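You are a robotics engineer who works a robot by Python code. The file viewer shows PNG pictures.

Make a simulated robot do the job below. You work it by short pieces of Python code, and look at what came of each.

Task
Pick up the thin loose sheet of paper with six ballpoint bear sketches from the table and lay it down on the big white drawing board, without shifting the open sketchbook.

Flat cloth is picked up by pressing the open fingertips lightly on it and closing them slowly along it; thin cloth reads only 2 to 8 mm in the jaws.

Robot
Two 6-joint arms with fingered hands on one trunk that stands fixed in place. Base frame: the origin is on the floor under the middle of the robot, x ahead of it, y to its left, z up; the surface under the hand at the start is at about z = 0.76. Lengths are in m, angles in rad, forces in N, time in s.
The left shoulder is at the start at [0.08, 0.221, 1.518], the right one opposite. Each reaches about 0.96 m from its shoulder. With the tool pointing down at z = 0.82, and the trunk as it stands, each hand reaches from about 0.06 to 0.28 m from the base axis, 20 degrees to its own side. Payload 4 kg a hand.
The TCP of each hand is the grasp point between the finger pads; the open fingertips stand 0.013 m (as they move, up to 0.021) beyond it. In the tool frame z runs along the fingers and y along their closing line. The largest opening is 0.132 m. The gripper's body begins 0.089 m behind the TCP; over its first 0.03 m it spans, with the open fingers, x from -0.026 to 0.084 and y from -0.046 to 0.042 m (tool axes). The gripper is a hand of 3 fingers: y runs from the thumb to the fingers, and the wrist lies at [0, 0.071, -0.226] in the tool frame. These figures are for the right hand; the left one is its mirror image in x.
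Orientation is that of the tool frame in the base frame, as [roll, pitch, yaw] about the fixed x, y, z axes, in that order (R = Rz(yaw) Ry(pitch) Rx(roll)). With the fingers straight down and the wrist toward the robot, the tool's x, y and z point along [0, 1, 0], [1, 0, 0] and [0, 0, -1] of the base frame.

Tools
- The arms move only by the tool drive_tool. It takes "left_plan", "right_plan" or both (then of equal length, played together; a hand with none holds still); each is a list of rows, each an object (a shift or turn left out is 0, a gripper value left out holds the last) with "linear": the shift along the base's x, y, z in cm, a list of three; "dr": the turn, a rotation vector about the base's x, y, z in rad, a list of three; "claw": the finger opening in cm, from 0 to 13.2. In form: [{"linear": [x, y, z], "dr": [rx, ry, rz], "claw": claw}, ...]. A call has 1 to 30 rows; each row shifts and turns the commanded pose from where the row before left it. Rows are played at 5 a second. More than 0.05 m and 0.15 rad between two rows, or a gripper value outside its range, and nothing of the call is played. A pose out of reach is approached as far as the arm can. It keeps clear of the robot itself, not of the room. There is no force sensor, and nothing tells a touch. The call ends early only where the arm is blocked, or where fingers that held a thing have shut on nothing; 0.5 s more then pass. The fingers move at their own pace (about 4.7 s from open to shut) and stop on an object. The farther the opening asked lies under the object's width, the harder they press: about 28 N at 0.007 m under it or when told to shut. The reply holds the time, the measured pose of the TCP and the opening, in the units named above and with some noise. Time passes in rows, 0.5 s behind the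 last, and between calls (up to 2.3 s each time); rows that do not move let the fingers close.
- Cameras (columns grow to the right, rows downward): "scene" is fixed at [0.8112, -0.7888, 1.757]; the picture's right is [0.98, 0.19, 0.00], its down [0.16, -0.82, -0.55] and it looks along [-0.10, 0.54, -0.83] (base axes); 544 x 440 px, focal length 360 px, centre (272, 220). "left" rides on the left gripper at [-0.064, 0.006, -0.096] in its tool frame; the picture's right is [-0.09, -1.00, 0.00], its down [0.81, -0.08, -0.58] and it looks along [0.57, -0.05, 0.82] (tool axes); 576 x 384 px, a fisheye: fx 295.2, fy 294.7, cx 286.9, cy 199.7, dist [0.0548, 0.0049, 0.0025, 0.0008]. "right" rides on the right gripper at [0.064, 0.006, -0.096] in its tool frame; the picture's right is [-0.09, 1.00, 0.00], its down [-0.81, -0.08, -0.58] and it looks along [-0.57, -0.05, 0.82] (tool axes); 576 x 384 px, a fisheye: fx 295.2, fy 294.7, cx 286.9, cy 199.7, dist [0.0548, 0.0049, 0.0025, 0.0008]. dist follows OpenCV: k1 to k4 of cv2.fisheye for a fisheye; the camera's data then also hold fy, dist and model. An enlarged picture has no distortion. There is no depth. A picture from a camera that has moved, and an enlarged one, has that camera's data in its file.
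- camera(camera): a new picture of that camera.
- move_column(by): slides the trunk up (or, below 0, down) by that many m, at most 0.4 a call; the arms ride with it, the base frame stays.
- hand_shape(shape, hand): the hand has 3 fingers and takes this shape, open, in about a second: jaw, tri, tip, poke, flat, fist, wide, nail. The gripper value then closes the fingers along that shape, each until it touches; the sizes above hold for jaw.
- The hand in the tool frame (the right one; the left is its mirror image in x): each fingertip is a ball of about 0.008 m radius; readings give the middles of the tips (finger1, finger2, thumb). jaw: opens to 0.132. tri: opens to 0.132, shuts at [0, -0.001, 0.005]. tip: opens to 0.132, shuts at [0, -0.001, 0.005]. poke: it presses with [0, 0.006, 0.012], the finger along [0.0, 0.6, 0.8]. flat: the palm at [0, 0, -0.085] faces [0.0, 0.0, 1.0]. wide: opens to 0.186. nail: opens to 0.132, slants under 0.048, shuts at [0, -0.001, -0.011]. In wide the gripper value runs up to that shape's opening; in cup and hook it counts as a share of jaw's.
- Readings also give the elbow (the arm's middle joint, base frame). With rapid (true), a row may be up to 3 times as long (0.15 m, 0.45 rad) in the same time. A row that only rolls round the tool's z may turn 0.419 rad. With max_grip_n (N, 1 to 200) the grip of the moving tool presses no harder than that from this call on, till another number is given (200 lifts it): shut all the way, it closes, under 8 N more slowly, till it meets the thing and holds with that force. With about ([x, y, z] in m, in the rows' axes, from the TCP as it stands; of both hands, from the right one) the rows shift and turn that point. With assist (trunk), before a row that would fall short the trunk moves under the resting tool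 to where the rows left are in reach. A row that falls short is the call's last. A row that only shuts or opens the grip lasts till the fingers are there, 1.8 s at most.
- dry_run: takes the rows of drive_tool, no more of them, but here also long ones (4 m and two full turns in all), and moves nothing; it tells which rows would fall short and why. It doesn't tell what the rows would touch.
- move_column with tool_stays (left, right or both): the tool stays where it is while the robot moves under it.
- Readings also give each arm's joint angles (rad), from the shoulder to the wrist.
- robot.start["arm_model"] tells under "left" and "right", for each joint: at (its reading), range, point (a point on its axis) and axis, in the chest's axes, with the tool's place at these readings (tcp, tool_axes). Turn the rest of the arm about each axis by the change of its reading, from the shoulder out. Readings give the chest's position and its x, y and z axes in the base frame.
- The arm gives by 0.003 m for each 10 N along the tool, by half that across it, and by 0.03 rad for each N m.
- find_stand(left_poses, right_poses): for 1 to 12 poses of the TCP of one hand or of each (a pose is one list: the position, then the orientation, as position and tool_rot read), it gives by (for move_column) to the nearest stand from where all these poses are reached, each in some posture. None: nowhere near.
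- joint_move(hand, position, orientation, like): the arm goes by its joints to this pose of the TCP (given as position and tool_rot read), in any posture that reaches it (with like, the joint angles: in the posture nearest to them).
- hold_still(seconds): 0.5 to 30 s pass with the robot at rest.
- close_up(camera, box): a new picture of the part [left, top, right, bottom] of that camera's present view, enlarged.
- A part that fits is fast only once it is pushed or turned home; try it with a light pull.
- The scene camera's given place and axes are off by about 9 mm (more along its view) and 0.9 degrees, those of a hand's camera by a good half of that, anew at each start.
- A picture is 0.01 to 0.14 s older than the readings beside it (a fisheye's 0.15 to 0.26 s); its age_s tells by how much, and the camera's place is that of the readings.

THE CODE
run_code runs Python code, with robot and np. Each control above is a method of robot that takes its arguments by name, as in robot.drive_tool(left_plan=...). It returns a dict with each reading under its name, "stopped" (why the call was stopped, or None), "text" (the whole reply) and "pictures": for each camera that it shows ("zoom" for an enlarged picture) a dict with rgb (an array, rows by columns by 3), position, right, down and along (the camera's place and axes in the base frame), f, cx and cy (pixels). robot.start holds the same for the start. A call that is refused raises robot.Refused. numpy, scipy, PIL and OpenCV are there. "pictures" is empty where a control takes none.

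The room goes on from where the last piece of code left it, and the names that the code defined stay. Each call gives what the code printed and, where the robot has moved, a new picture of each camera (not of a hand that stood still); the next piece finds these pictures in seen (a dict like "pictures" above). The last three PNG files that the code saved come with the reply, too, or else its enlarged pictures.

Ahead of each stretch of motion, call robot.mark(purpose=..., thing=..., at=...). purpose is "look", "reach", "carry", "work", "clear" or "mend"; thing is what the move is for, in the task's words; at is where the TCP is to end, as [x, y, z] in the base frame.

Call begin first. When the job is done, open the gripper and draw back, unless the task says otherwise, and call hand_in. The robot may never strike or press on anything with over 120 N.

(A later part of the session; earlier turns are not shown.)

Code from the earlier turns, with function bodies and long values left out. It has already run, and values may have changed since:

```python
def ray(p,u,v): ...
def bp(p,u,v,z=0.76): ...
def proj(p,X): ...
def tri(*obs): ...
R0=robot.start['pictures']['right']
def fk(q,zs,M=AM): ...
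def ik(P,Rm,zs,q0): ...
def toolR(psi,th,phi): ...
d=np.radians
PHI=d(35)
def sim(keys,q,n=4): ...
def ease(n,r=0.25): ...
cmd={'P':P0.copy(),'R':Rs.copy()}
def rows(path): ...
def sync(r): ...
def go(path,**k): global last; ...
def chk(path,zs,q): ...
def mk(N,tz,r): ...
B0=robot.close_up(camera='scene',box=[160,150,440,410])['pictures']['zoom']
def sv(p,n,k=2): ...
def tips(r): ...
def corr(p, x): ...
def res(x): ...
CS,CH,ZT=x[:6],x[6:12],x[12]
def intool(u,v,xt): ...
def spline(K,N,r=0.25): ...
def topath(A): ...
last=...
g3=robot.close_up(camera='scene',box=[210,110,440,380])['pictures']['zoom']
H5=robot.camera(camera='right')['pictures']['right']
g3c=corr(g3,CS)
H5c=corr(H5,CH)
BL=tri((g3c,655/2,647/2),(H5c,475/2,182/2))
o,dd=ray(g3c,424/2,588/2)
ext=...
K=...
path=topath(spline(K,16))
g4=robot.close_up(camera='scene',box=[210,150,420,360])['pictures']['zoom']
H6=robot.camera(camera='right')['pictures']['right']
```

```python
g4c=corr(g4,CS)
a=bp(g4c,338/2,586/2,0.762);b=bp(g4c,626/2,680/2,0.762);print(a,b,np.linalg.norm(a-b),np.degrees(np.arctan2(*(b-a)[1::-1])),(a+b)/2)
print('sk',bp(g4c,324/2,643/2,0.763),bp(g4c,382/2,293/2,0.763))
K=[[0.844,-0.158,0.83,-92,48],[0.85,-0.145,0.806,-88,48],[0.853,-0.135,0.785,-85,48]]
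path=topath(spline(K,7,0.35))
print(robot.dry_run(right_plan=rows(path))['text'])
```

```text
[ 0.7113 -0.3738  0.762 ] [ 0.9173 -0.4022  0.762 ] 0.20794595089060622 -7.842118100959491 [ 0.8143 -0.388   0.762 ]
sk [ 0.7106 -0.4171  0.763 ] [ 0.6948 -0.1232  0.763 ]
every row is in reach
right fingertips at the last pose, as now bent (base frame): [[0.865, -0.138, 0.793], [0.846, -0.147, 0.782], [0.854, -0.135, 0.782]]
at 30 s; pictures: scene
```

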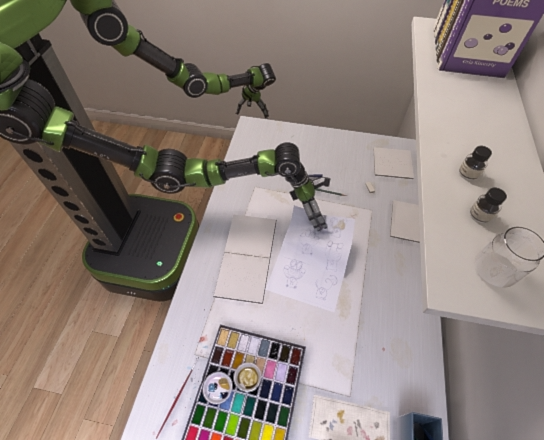

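```python
K=[[0.844,-0.158,0.83,-92,48],[0.851,-0.145,0.808,-87,48],[0.855,-0.135,0.785,-84,48]]
path=topath(spline(K,8,0.35))
robot.mark(purpose='carry',thing='thin loose sheet of paper with bear sketches',at=[0.855,-0.135,0.785])
go(path)
g5=robot.close_up(camera='scene',box=[210,150,420,360])['pictures']['zoom'];sv(g5,'b.png')
H7=robot.camera(camera='right')['pictures']['right'];sv(H7,'a.png')
```

```text
time_s: 31.9
left_position: [0.442, 0.5938, 0.5852]
left_tool_rot: [-3.14, 0.002, 1.567]
left_finger_gap: 0.132
left_shape: jaw
left_fingertips: [[-0.0123, 0.0741, 0.0048], [0.0117, 0.0736, 0.0051], [0.0001, -0.0748, 0.0039]]
left_joint angles: [0.712, 0.572, 0.0, 0.86, -0.469, -1.957, -0.775]
left_elbow: [0.2555, 0.3749, 0.896]
right_position: [0.8536, -0.1351, 0.7883]
right_tool_rot: [2.304, -0.435, 0.539]
right_finger_gap: 0.0001
right_shape: jaw
right_fingertips: [[0.0124, 0.0064, 0.0058], [-0.0119, 0.006, 0.0055], [0.0, -0.0043, 0.0048]]
right_joint angles: [-0.222, 0.852, 0.0, 0.833, 0.0, -1.223, 1.285]
right_elbow: [0.3801, -0.1523, 0.9706]
right joints allow a turn about the tool's z of: [1.396, -0.524]
trunk travel left (down, up): [-0.444, 0.396]
chest position: [0.0039, 0.0029, 1.1921]
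chest axes: [[1.0, 0.0, -0.0033], [0.0, 1.0, -0.0014], [0.0033, 0.0014, 1.0]]
at 32 s; pictures: scene, right, b.png, a.png
```

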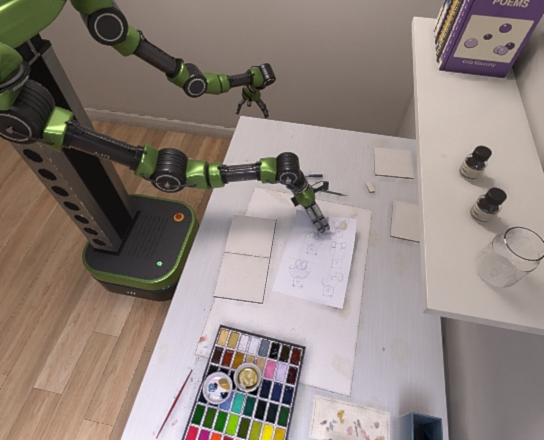

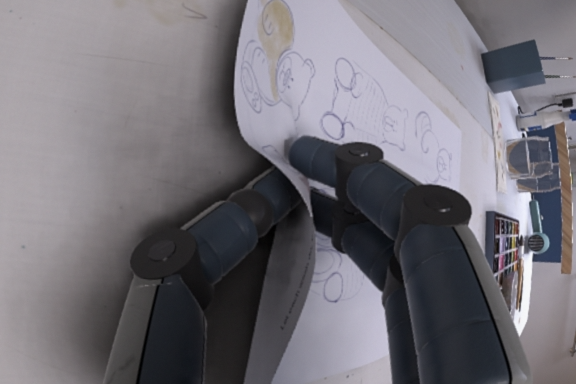

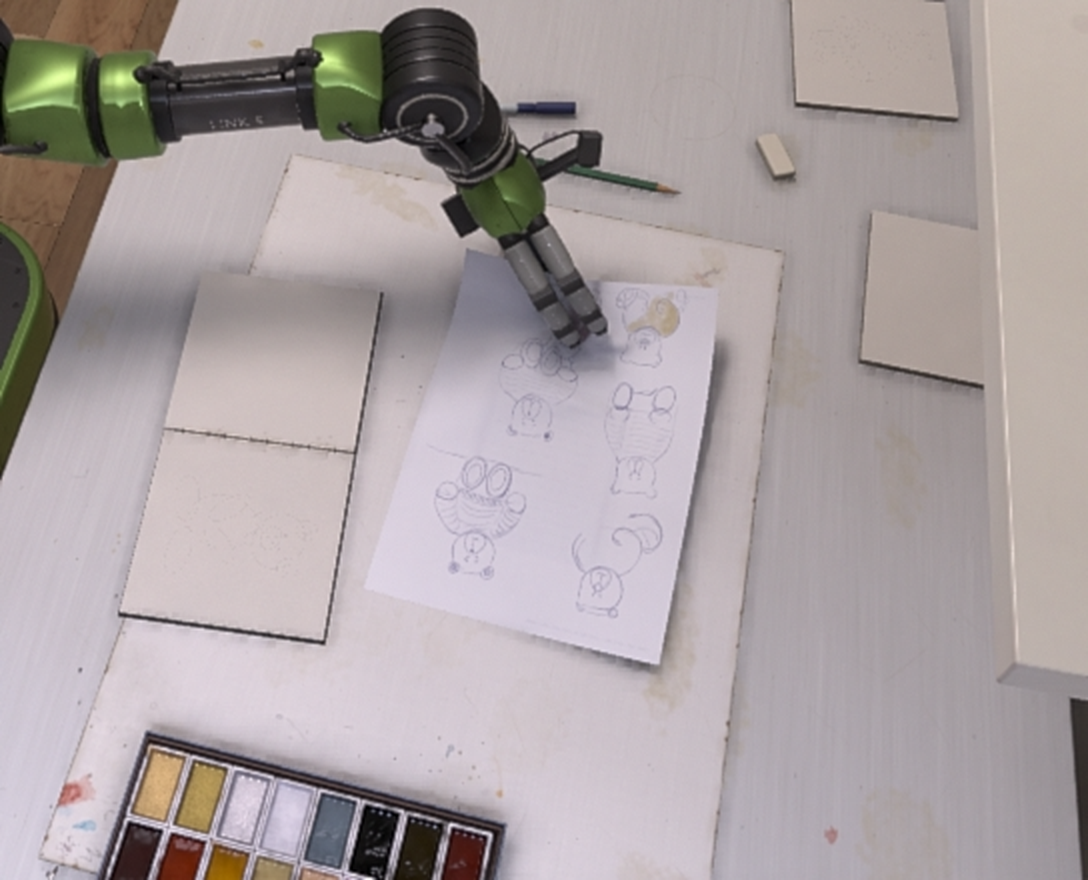

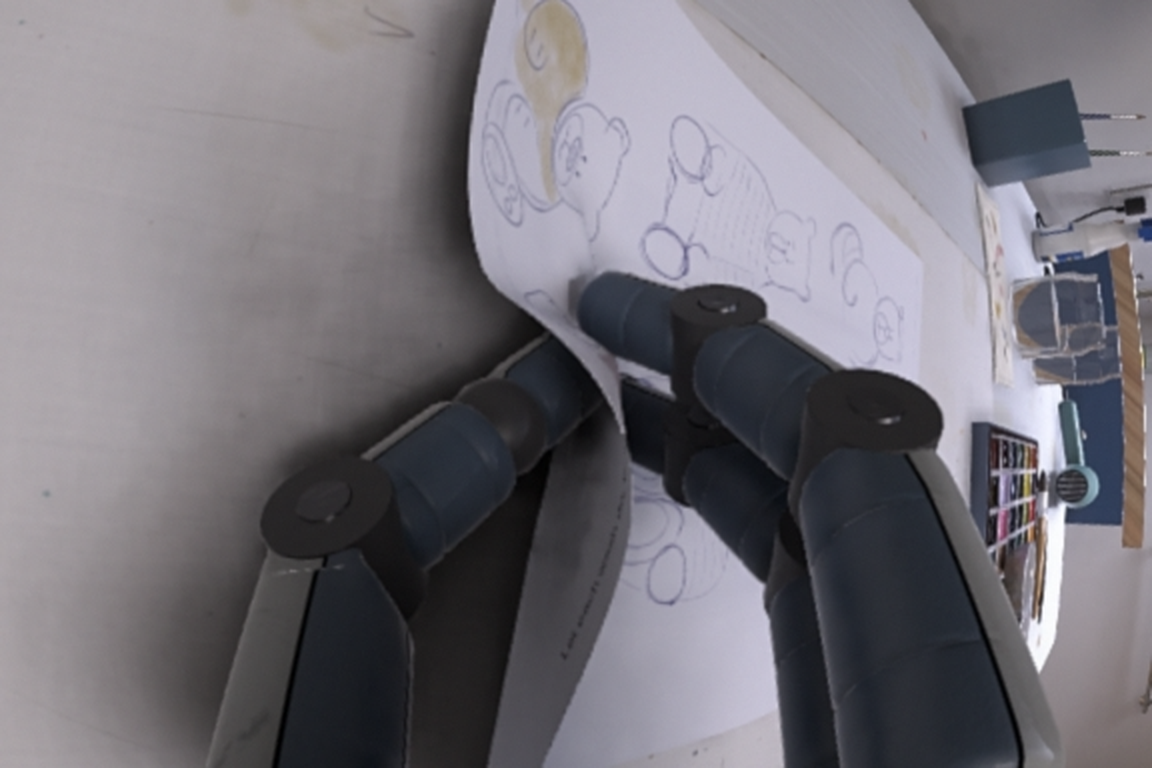

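```python
Rr=cmd['R'].copy();Pr=cmd['P'].copy()
robot.mark(purpose='clear',thing='thin loose sheet of paper with bear sketches',at=[0.848,-0.068,0.797])
path=[(Pr+[0,0,0.004],Rr,3.0),(Pr+[0,0,0.008],Rr,3.0),(Pr+[0,0,0.008],Rr,3.0),(Pr+[0,0,0.008],Rr,3.0)]
A=Pr+[0,0,0.008];B=np.array([0.848,-0.068,0.797])
path+=[(A+(B-A)*s,Rr,3.0) for s in ease(9,0.35)]
go(path)
g6=robot.close_up(camera='scene',box=[210,150,420,360])['pictures']['zoom'];sv(g6,'b.png')
```

```text
time_s: 34.9
left_position: [0.442, 0.5939, 0.5852]
left_tool_rot: [-3.14, 0.002, 1.567]
left_finger_gap: 0.132
left_shape: jaw
left_fingertips: [[-0.0123, 0.0741, 0.0048], [0.0117, 0.0736, 0.0051], [0.0001, -0.0748, 0.0039]]
left_joint angles: [0.712, 0.572, 0.0, 0.862, -0.469, -1.958, -0.775]
left_elbow: [0.2592, 0.3734, 0.8954]
right_position: [0.8464, -0.0685, 0.7993]
right_tool_rot: [2.304, -0.437, 0.542]
right_finger_gap: 0.0302
right_shape: jaw
right_fingertips: [[0.0119, 0.0225, 0.0044], [-0.012, 0.0228, 0.0056], [-0.0003, -0.0233, 0.0045]]
right_joint angles: [-0.323, 0.904, 0.0, 0.77, -0.047, -1.215, 1.391]
right_elbow: [0.3829, -0.1212, 0.9878]
right joints allow a turn about the tool's z of: [1.222, -0.349]
trunk travel left (down, up): [-0.444, 0.396]
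chest position: [0.0037, 0.0012, 1.192]
chest axes: [[1.0, 0.0, -0.0033], [0.0, 1.0, -0.0016], [0.0033, 0.0016, 1.0]]
at 35 s; pictures: scene, right, b.png
```

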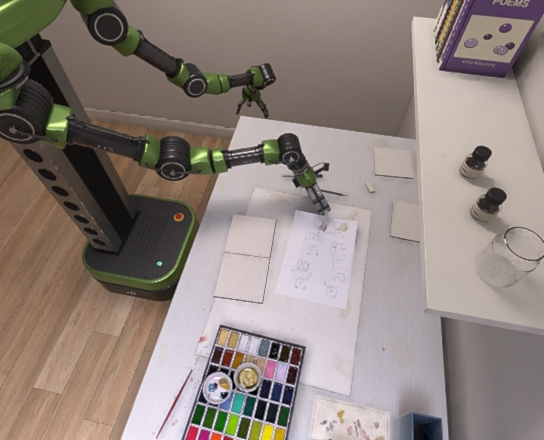

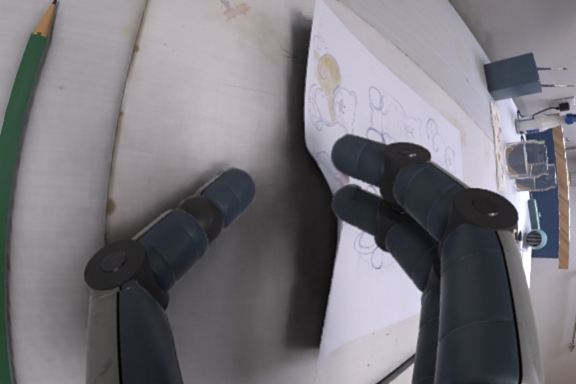

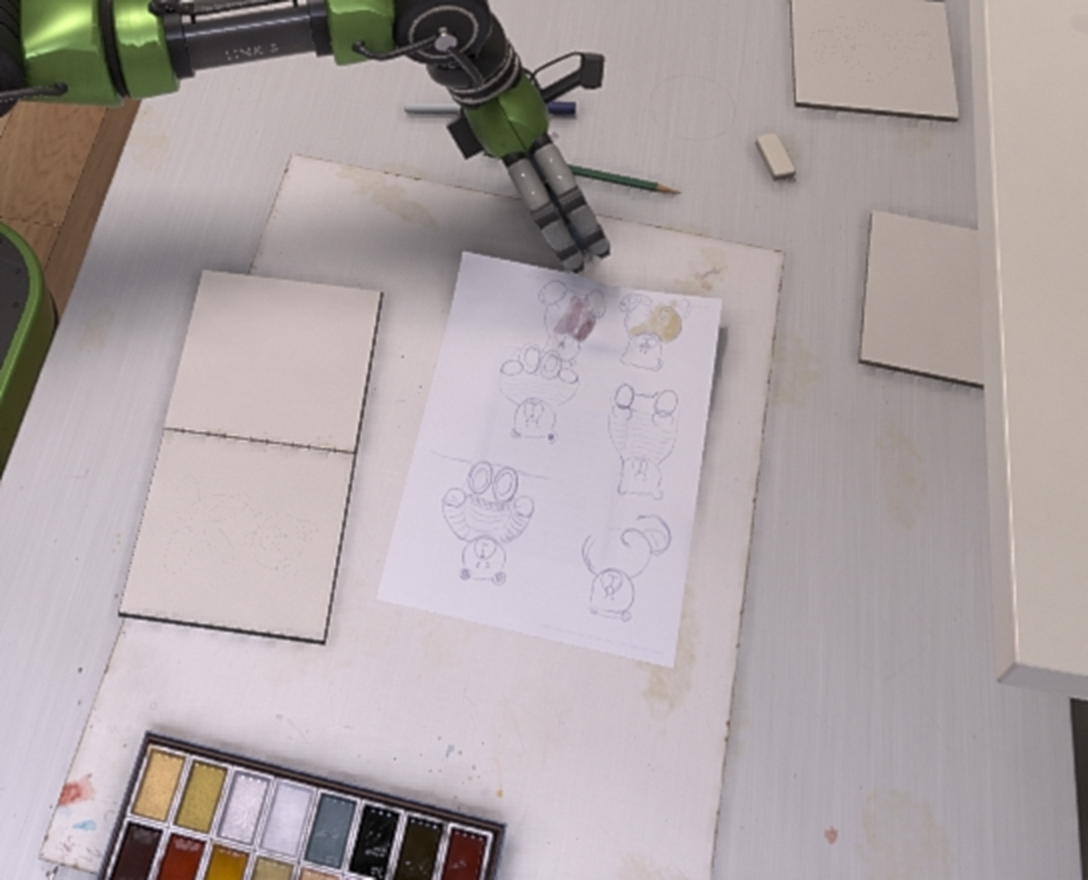

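```python
r=robot.camera(camera='right');H8=r['pictures']['right'];sv(H8,'a.png');print(r['text'][:200])
g7=robot.close_up(camera='scene',box=[265,195,375,320])['pictures']['zoom'];sv(g7,'b.png')
```

```text
taken
at 35 s; pictures: a.png, b.png
```

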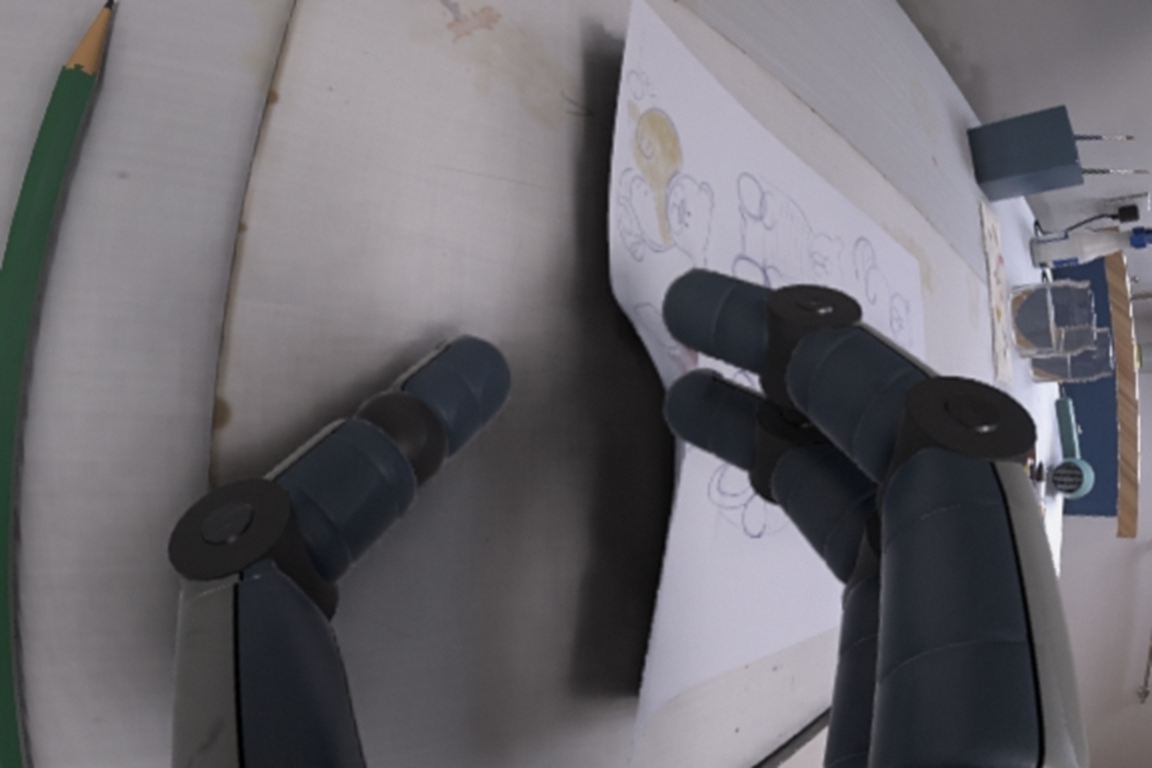

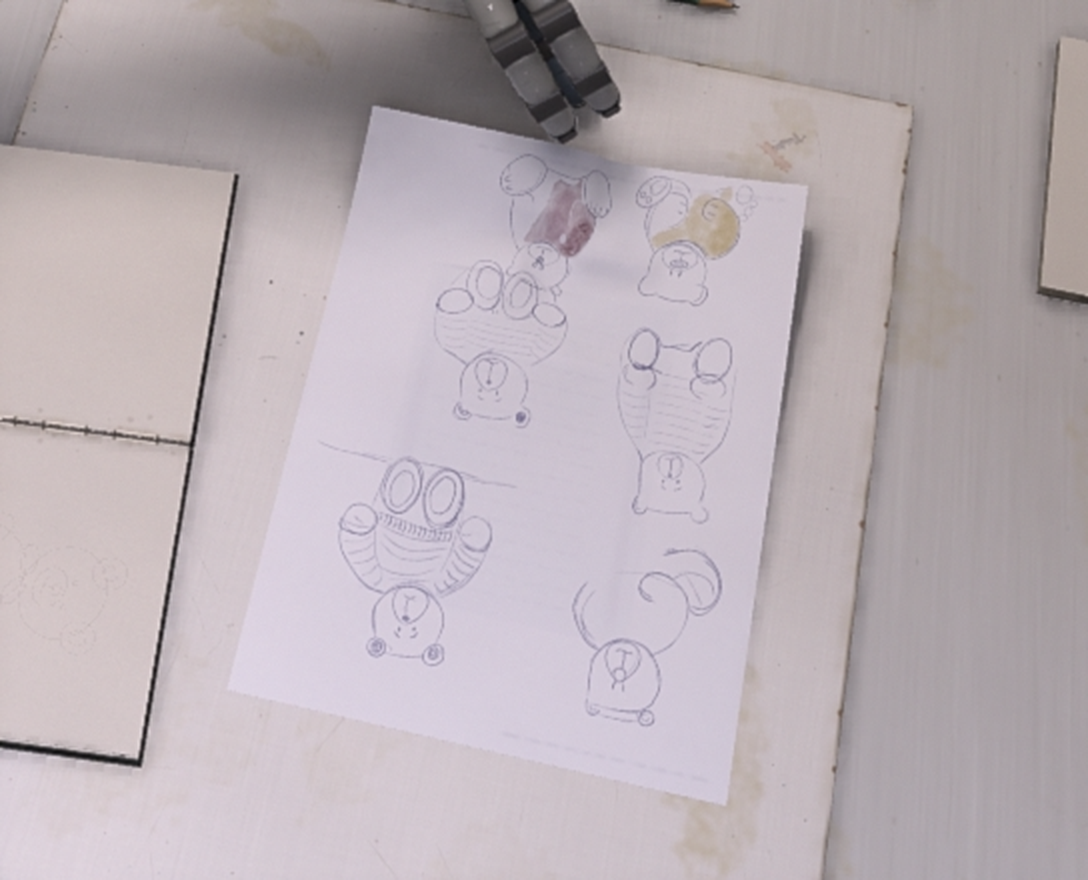

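```python
g7c=corr(g7,CS);H8c=corr(H8,CH)
for n,s_,h_ in [('NL',(808,185),(637,-6)),('kink',(612,161),(612,290)),('yelfoot',(655,192),(632,215)),('yelnose',(677,264),(684,211)),('foot2',(713,358),(751,196)),('FL',(725,804),(919,262)),('NR',(373,106),(635,765)),('stain',(778,152),(472,20))]:
    print(n,tri((g7c,s_[0]/2,s_[1]/2),(H8c,h_[0]/2,h_[1]/2)))
for h_ in [(640,340),(665,395),(676,460),(665,560),(650,650)]:
    best=min((tri((g7c,u/2,(106+(u-373)*(161-106)/(612-373)-3)/2),(H8c,h_[0]/2,h_[1]/2)) for u in range(373,612,2)),key=lambda t:t[1][0]);print(h_,best)
```

```text
NL (array([ 0.9584, -0.0938,  0.7907]), [0.0017706007304429704, 0.0017706007304429615])
kink (array([ 0.8706, -0.0917,  0.7809]), [0.0030312195089042325, 0.003031219508904213])
yelfoot (array([ 0.893 , -0.1022,  0.7777]), [0.003916077833312829, 0.003916077833312433])
yelnose (array([ 0.9066, -0.1344,  0.7688]), [0.002887528506349564, 0.002887528506349799])
foot2 (array([ 0.9271, -0.1792,  0.7654]), [0.002422319694511009, 0.002422319694511129])
FL (array([ 0.9493, -0.3867,  0.7627]), [0.0016478471957652259, 0.0016478471957651819])
NR (array([ 0.7543, -0.0915,  0.7914]), [0.0008960040769128614, 0.0008960040769127846])
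stain (array([ 0.9475, -0.0577,  0.7634]), [0.002086684155263729, 0.0020866841552639767])
(640, 340) (array([ 0.8608, -0.095 ,  0.7873]), [0.00013062618855959085, 0.00013062618855932994])
(665, 395) (array([ 0.8474, -0.0978,  0.7927]), [0.00013556468466145862, 0.0001355646846614983])
(676, 460) (array([ 0.8322, -0.0986,  0.7955]), [0.00018697830299595268, 0.00018697830299617513])
(665, 560) (array([ 0.8087, -0.0961,  0.7947]), [5.093718447407386e-05, 5.093718447419741e-05])
(650, 650) (array([ 0.7868, -0.0933,  0.7933]), [2.8308233494613368e-05, 2.8308233494579216e-05])
at 35 s; pictures: none, as the robot has not moved
```

```python
print(tips(last))
h9=robot.close_up(camera='right',box=[280,140,400,260])['pictures']['zoom'];sv(h9,'a.png')
g8=robot.close_up(camera='scene',box=[290,190,362,250])['pictures']['zoom'];sv(g8,'b.png')
```

```text
[[ 0.8601 -0.0816  0.8168]
 [ 0.8423 -0.0936  0.8062]
 [ 0.8472 -0.0537  0.7808]]
at 35 s; pictures: a.png, b.png
```

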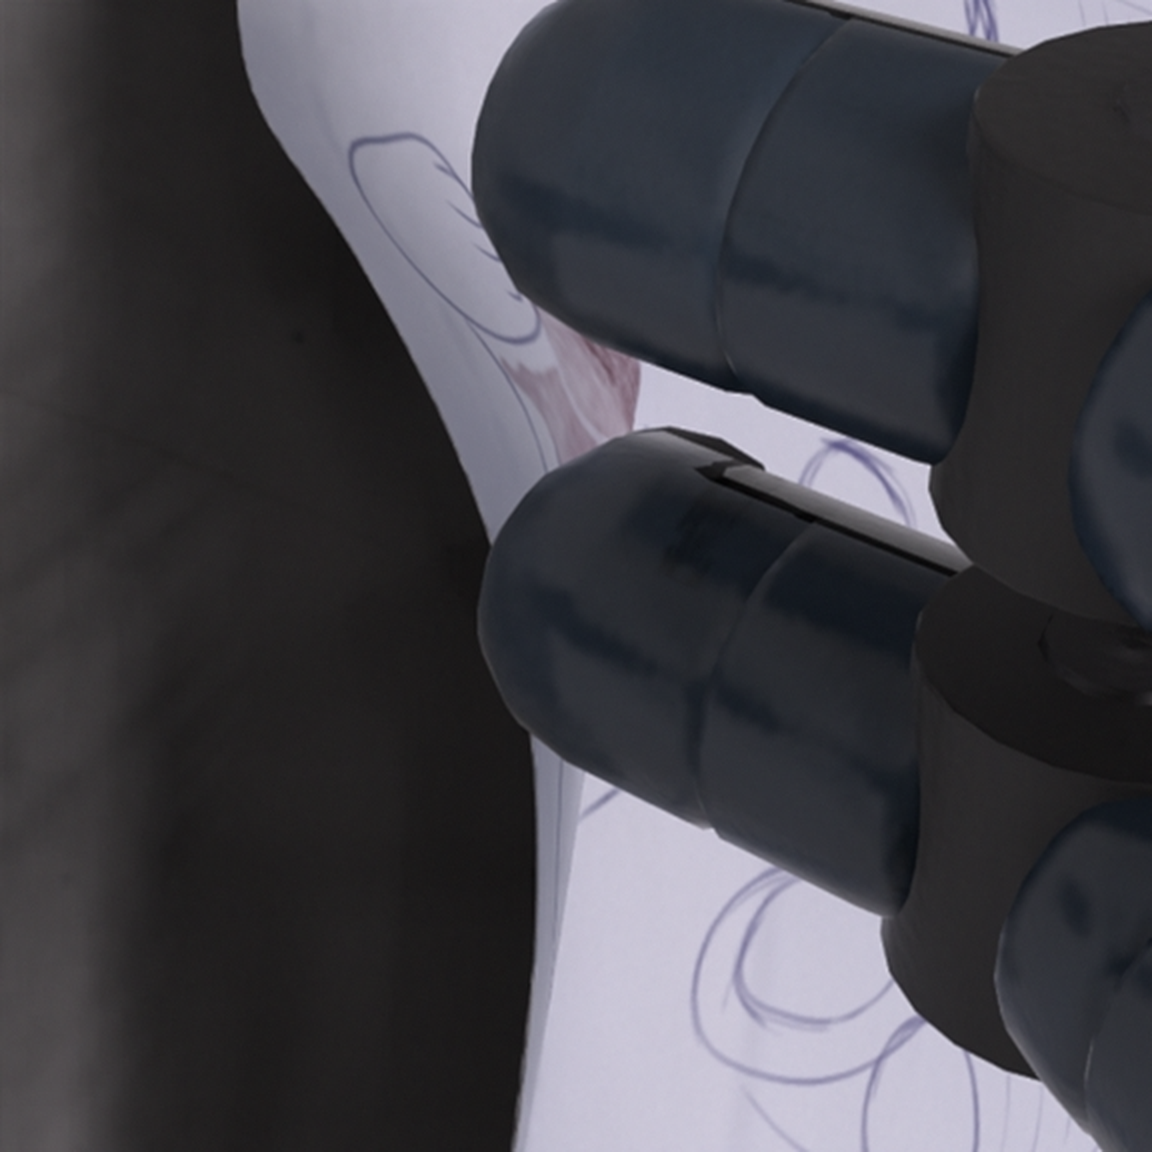

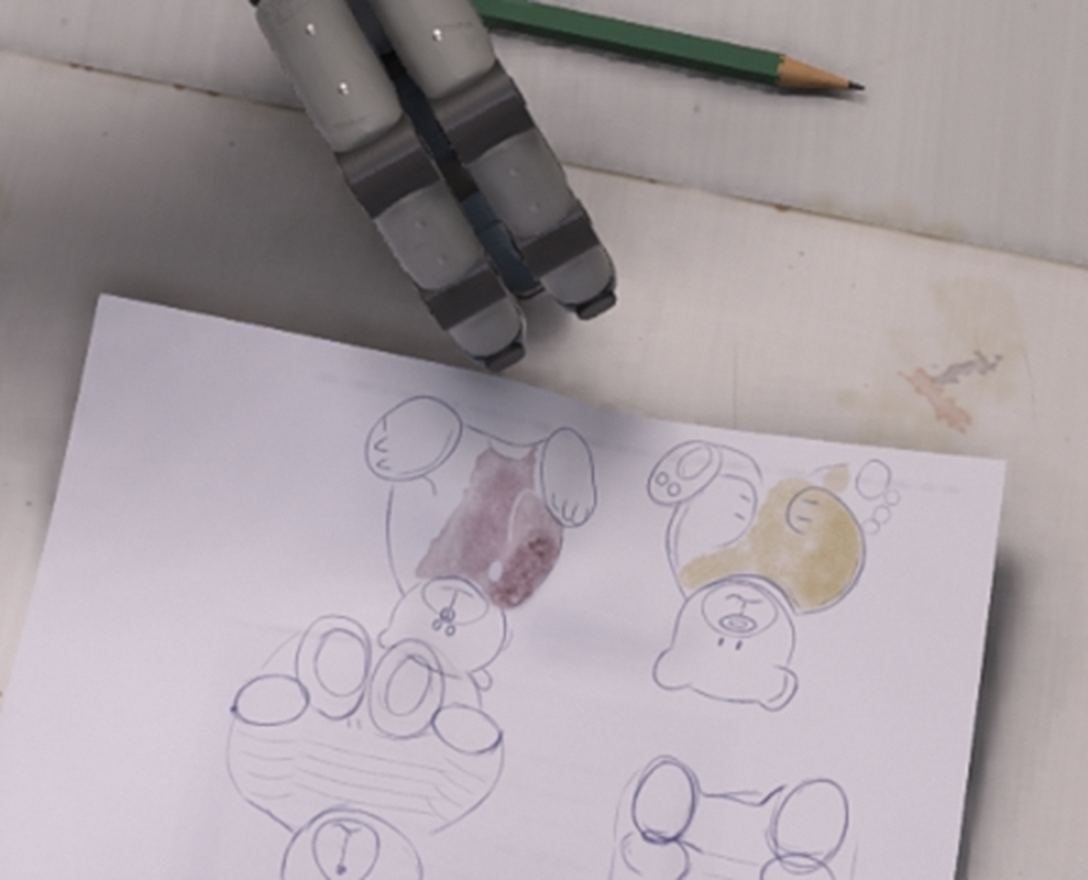

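```python
A=cmd['P'].copy();B=np.array([0.842,-0.066,0.84])
robot.mark(purpose='clear',thing='thin loose sheet of paper with bear sketches',at=B.tolist())
go([(A+(B-A)*s,Rr,3.0) for s in ease(4,0.4)])
H9=robot.camera(camera='right')['pictures']['right'];sv(H9,'a.png')
g9=robot.close_up(camera='scene',box=[265,195,375,320])['pictures']['zoom'];sv(g9,'b.png')
```

```text
time_s: 36.2
left_position: [0.442, 0.5938, 0.5852]
left_tool_rot: [-3.14, 0.002, 1.567]
left_finger_gap: 0.132
left_shape: jaw
left_fingertips: [[-0.0123, 0.0741, 0.0048], [0.0117, 0.0736, 0.0051], [0.0001, -0.0748, 0.0039]]
left_joint angles: [0.712, 0.572, 0.0, 0.862, -0.469, -1.958, -0.775]
left_elbow: [0.2592, 0.3734, 0.8954]
right_position: [0.8405, -0.0655, 0.8402]
right_tool_rot: [2.306, -0.435, 0.54]
right_finger_gap: 0.0302
right_shape: jaw
right_fingertips: [[0.0119, 0.0225, 0.0044], [-0.012, 0.0228, 0.0056], [-0.0003, -0.0233, 0.0045]]
right_joint angles: [-0.328, 0.892, 0.0, 0.913, -0.047, -1.347, 1.391]
right_elbow: [0.3805, -0.1205, 0.986]
right joints allow a turn about the tool's z of: [1.396, -0.698]
trunk travel left (down, up): [-0.444, 0.396]
chest position: [0.0038, 0.0012, 1.192]
chest axes: [[1.0, 0.0, -0.0033], [0.0, 1.0, -0.0016], [0.0033, 0.0016, 1.0]]
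at 36 s; pictures: scene, right, a.png, b.png
```

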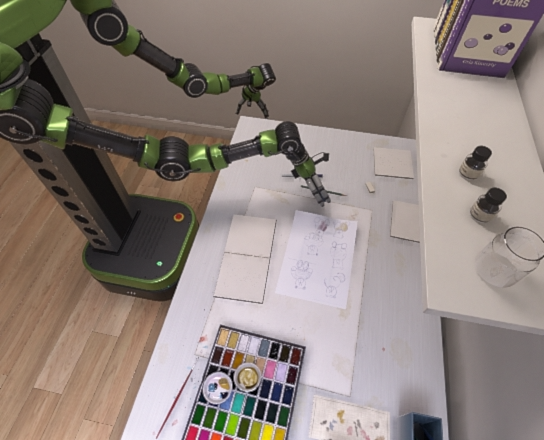

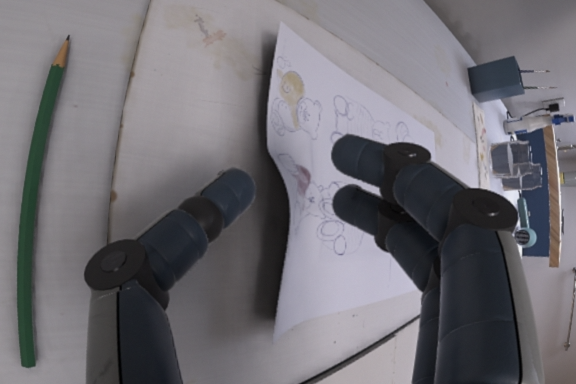

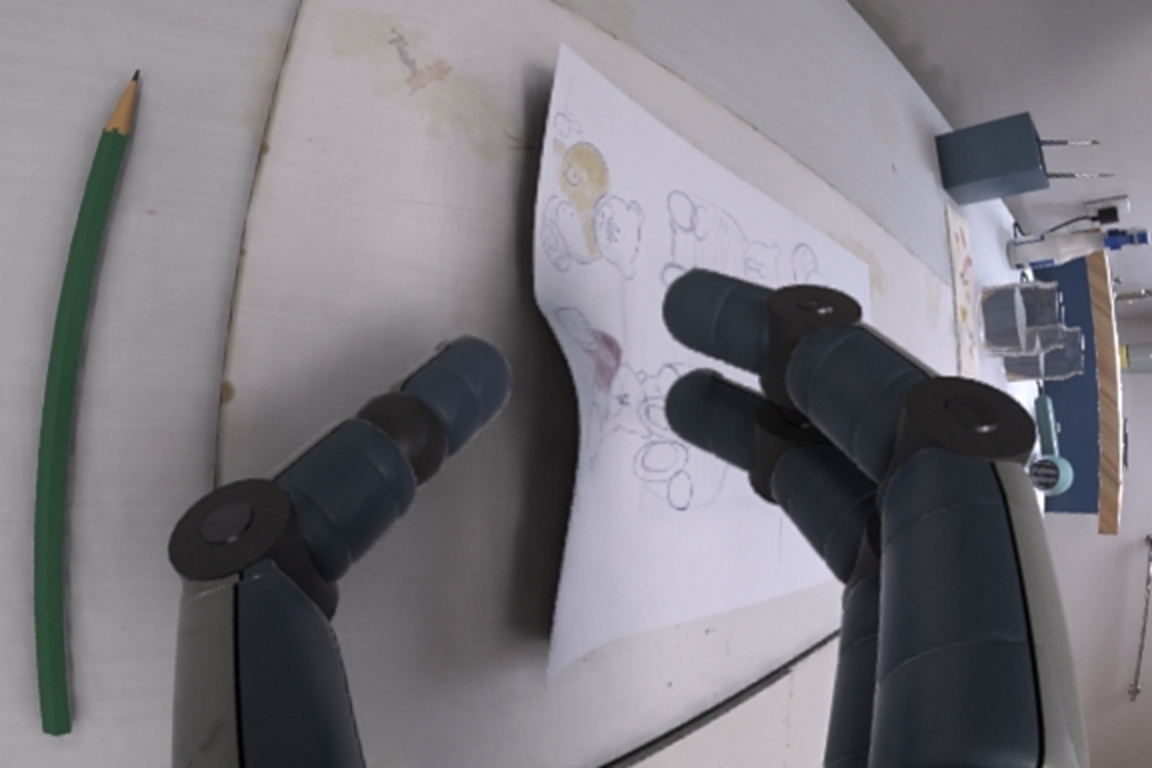

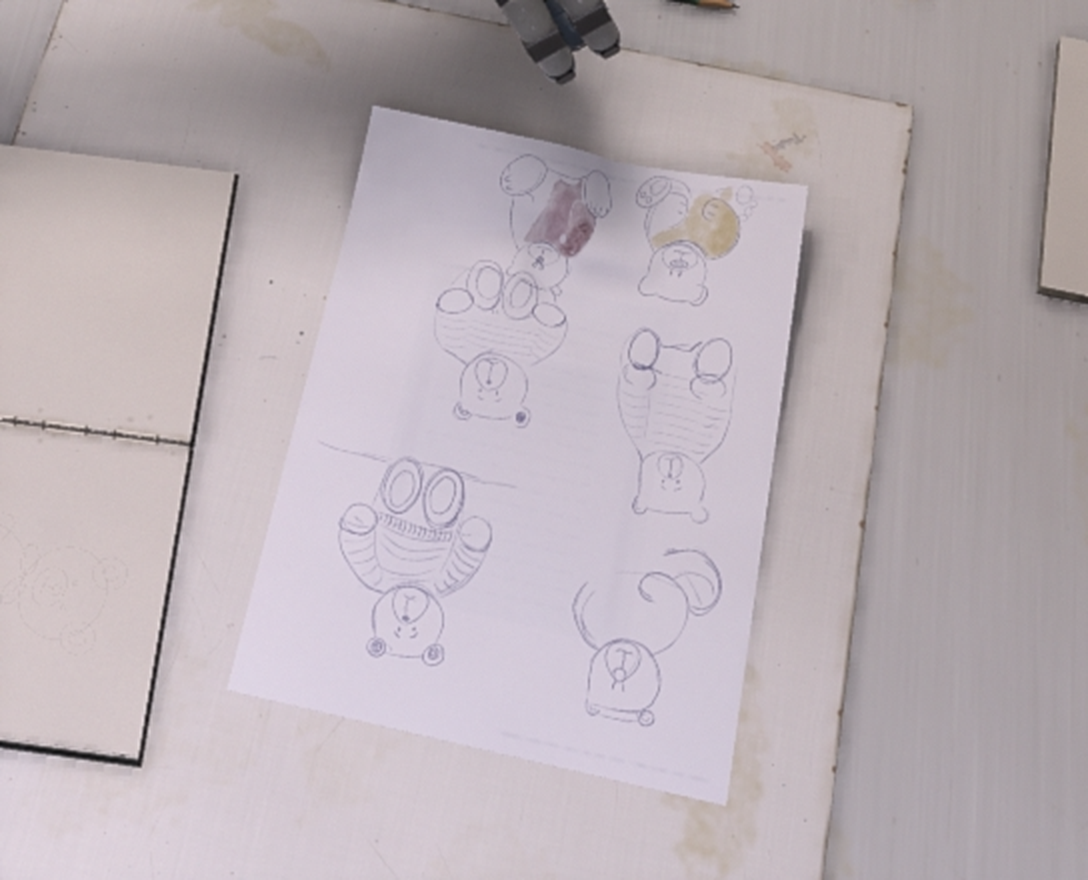

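```python
robot.mark(purpose='mend',thing='raised edge of the sheet of paper',at=[0.837,-0.106,0.776])
K=[[*cmd['P'],-84,48],[0.838,-0.103,0.832,-84,48],[0.837,-0.114,0.805,-84,48],[0.837,-0.106,0.7745,-84,48]]
path=[(p,R,0.0) for p,R,_ in topath(spline(K,13,0.4))]
path+=[path[-1]]*2
go(path)
H10=robot.camera(camera='right')['pictures']['right'];sv(H10,'a.png')
g10=robot.close_up(camera='scene',box=[265,195,375,320])['pictures']['zoom'];sv(g10,'b.png')
```

```text
time_s: 39.8
left_position: [0.4419, 0.5938, 0.5852]
left_tool_rot: [-3.14, 0.002, 1.567]
left_finger_gap: 0.132
left_shape: jaw
left_fingertips: [[-0.0123, 0.0741, 0.0048], [0.0117, 0.0736, 0.0051], [0.0001, -0.0748, 0.0039]]
left_joint angles: [0.712, 0.574, 0.0, 0.86, -0.469, -1.957, -0.775]
left_elbow: [0.2592, 0.3744, 0.8939]
right_position: [0.8343, -0.1058, 0.7783]
right_tool_rot: [2.305, -0.435, 0.538]
right_finger_gap: 0.0
right_shape: jaw
right_fingertips: [[0.012, 0.0052, 0.0054], [-0.0119, 0.0044, 0.005], [0.0003, -0.0035, 0.0029]]
right_joint angles: [-0.272, 0.801, 0.0, 0.897, -0.023, -1.239, 1.337]
right_elbow: [0.3645, -0.1408, 0.9573]
right joints allow a turn about the tool's z of: [1.396, -0.698]
trunk travel left (down, up): [-0.444, 0.396]
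chest position: [0.0036, 0.0011, 1.192]
chest axes: [[1.0, 0.0, -0.0032], [0.0, 1.0, -0.0015], [0.0032, 0.0015, 1.0]]
at 40 s; pictures: scene, right, a.png, b.png
```

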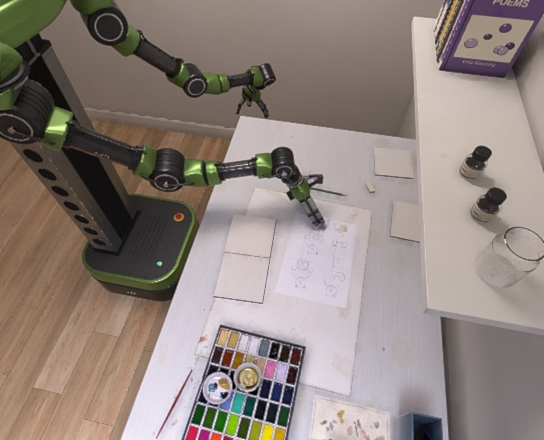

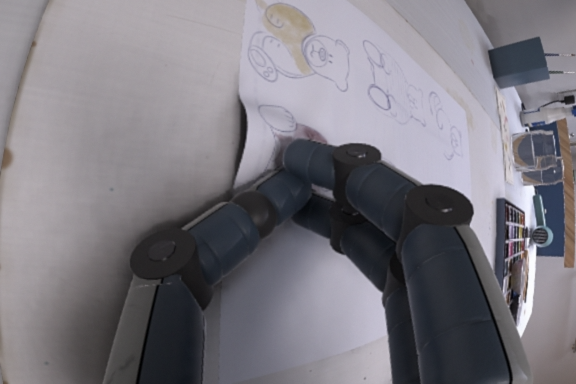

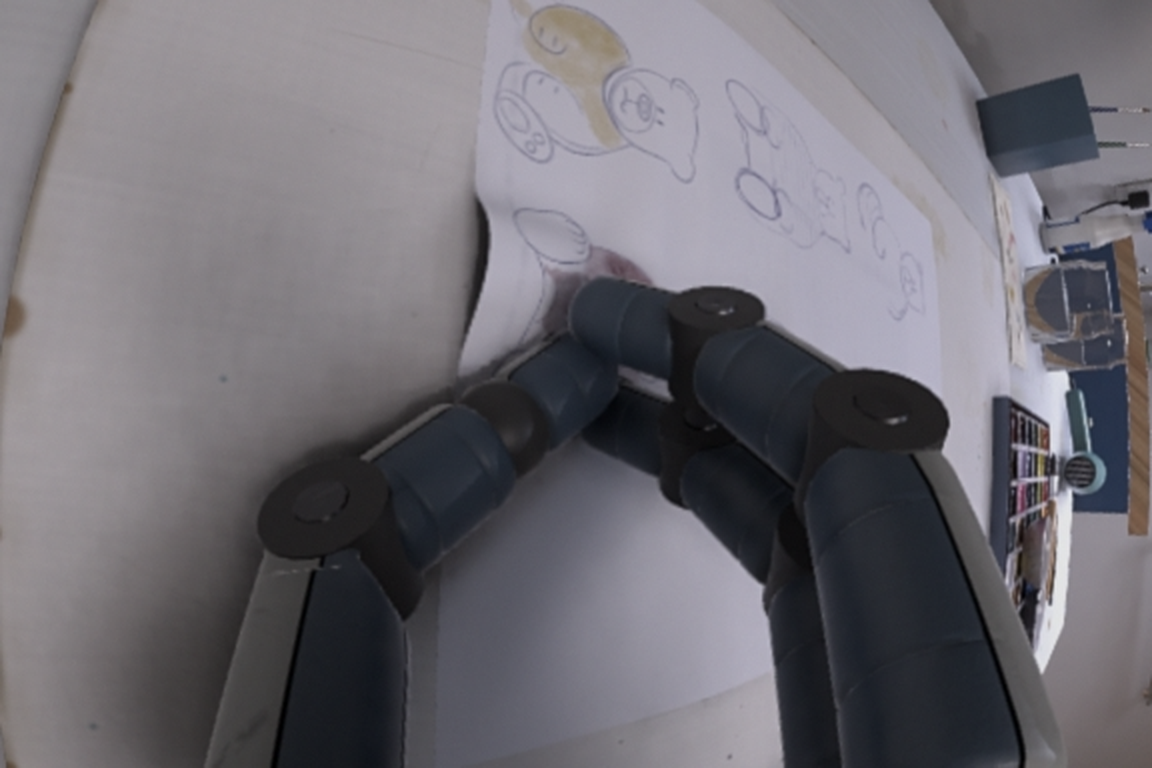

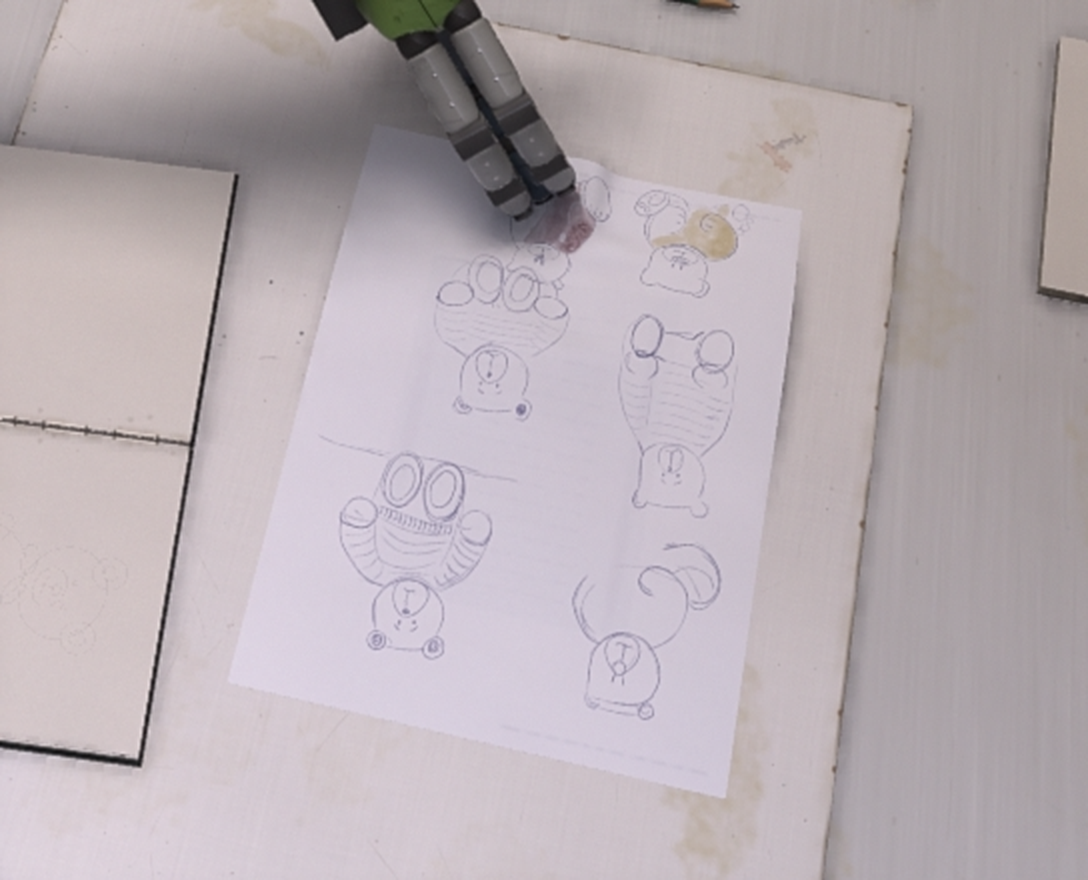

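```python
g10c=corr(g10,CS);H10c=corr(H10,CH)
print('ridge',tri((g10c,590/2,159/2),(H10c,490/2,240/2)),tri((g10c,596/2,198/2),(H10c,552/2,236/2)),'yelnose',tri((g10c,682/2,261/2),(H10c,643/2,108/2)))
A=cmd['P'].copy();B=np.array([0.84,-0.098,0.825])
robot.mark(purpose='clear',thing='thin loose sheet of paper with bear sketches',at=B.tolist())
go([(A+(B-A)*s,Rr,0.0) for s in ease(6,0.4)])
H11=robot.camera(camera='right')['pictures']['right'];sv(H11,'a.png')
g11=robot.close_up(camera='scene',box=[265,195,375,320])['pictures']['zoom'];sv(g11,'b.png')
```

```text
ridge (array([ 0.8601, -0.0857,  0.7713]), [0.0023363111269504256, 0.002336311126950362]) (array([ 0.8658, -0.1037,  0.7663]), [0.002585676524443243, 0.0025856765244431715]) yelnose (array([ 0.908 , -0.1312,  0.7673]), [0.0020717698874104765, 0.0020717698874106144])
time_s: 42.5
left_position: [0.442, 0.5939, 0.5852]
left_tool_rot: [-3.14, 0.002, 1.567]
left_finger_gap: 0.132
left_shape: jaw
left_fingertips: [[-0.0123, 0.0741, 0.0048], [0.0117, 0.0736, 0.0051], [0.0001, -0.0748, 0.0039]]
left_joint angles: [0.712, 0.572, 0.0, 0.862, -0.469, -1.957, -0.775]
left_elbow: [0.2592, 0.3744, 0.8939]
right_position: [0.8386, -0.0987, 0.8286]
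right_tool_rot: [2.305, -0.435, 0.538]
right_finger_gap: 0.0
right_shape: jaw
right_fingertips: [[0.0123, 0.0045, 0.0042], [-0.0119, 0.0044, 0.005], [-0.0002, -0.0035, 0.0026]]
right_joint angles: [-0.281, 0.841, 0.0, 0.974, -0.026, -1.356, 1.344]
right_elbow: [0.3726, -0.1373, 0.9712]
right joints allow a turn about the tool's z of: [1.396, -0.873]
trunk travel left (down, up): [-0.444, 0.396]
chest position: [0.0037, 0.0011, 1.192]
chest axes: [[1.0, 0.0, -0.0033], [0.0, 1.0, -0.0015], [0.0033, 0.0015, 1.0]]
at 43 s; pictures: scene, right, a.png, b.png
```

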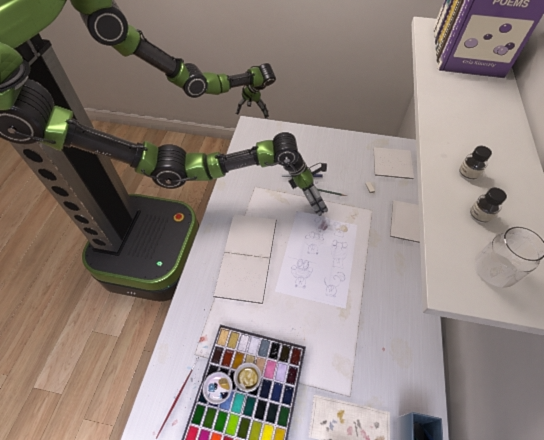

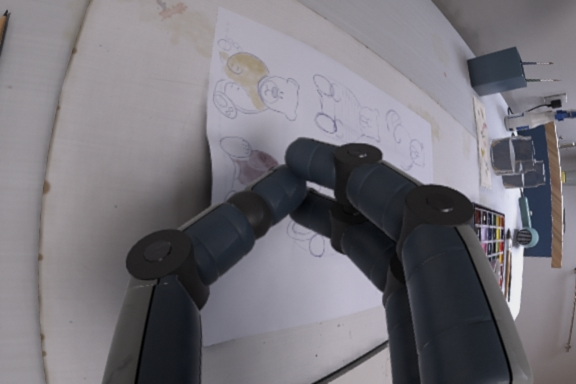

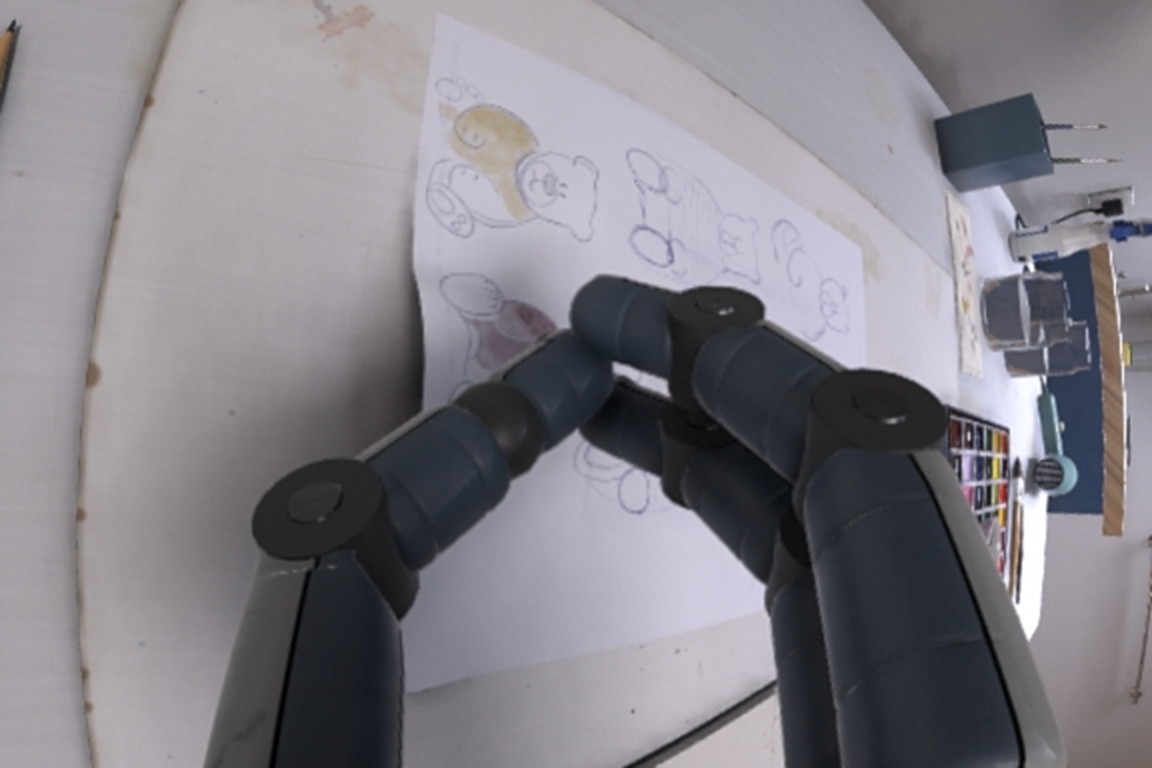

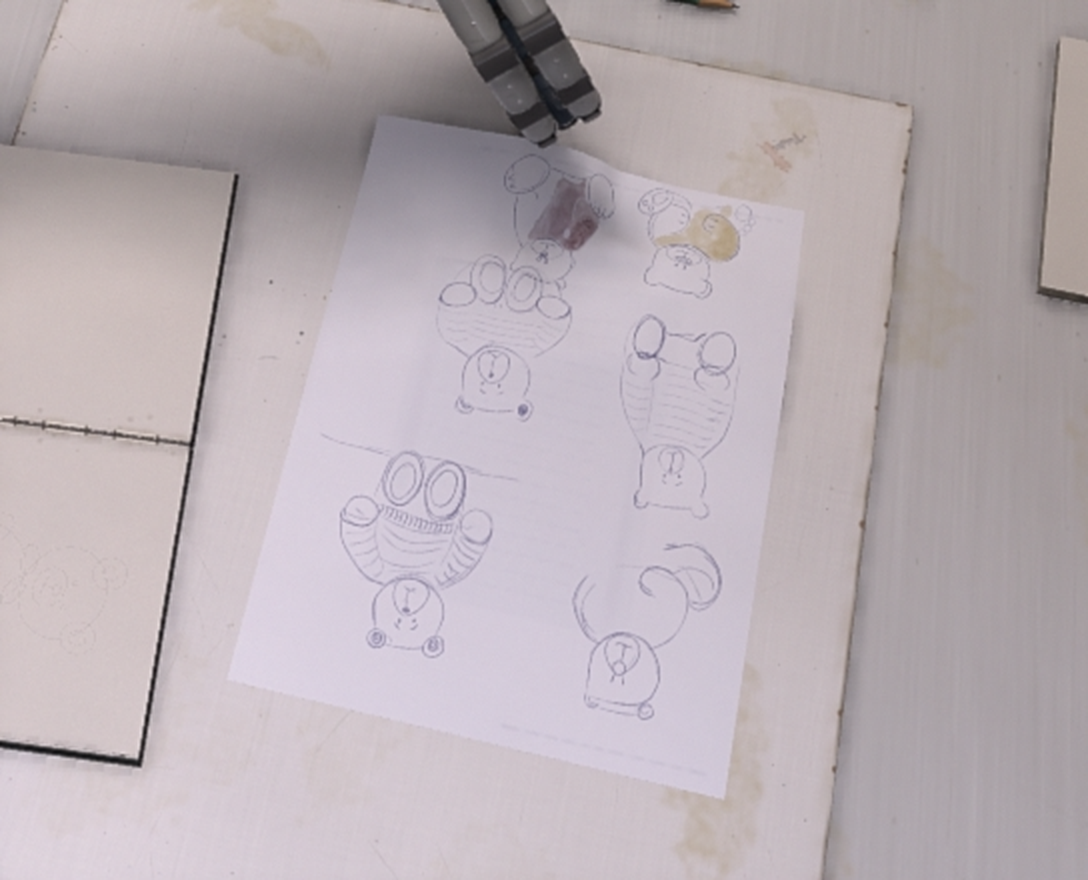

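```python
g11c=corr(g11,CS);H11c=corr(H11,CH)
for n,s_,h_ in [('NL',(804,212),(437,13)),('NR',(377,115),(408,693)),('FL',(723,798),(861,249)),('yelnose',(684,261),(550,186)),('redfoot',(599,196),(471,294)),('stain',(778,152),(345,20))]:
    print(n,tri((g11c,s_[0]/2,s_[1]/2),(H11c,h_[0]/2,h_[1]/2)))
eu=[377,470,515,560,590,620,700];ev=[115,126,132,144,156,171,190]
for h_ in [(413,265),(422,320),(424,360),(423,405)]:
    print(h_,min((tri((g11c,u/2,np.interp(u,eu,ev)/2),(H11c,h_[0]/2,h_[1]/2)) for u in range(377,700,2)),key=lambda t:t[1][0]))
```

```text
NL (array([ 0.9623, -0.0887,  0.7621]), [0.0022887546650013856, 0.002288754665001311])
NR (array([ 0.7565, -0.0825,  0.7718]), [0.0015669850116619983, 0.0015669850116618934])
FL (array([ 0.9477, -0.3845,  0.7627]), [0.0010937888017167798, 0.0010937888017166812])
yelnose (array([ 0.9085, -0.1318,  0.7676]), [0.0015438158769764086, 0.001543815876976365])
redfoot (array([ 0.8666, -0.104 ,  0.7681]), [0.0021858325695814336, 0.0021858325695815863])
stain (array([ 0.9469, -0.0585,  0.7639]), [0.001421646267508383, 0.0014216462675084385])
(413, 265) (array([ 0.8753, -0.0866,  0.7652]), [6.625470557763657e-05, 6.6254705577732e-05])
(422, 320) (array([ 0.8582, -0.0866,  0.7734]), [0.00018510465062640495, 0.00018510465062678596])
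(424, 360) (array([ 0.8473, -0.086 ,  0.7768]), [0.00014793418147117433, 0.000147934181471279])
(423, 405) (array([ 0.8356, -0.0853,  0.7787]), [0.0001933427014595684, 0.00019334270145981465])
at 43 s; pictures: none, as the robot has not moved
```

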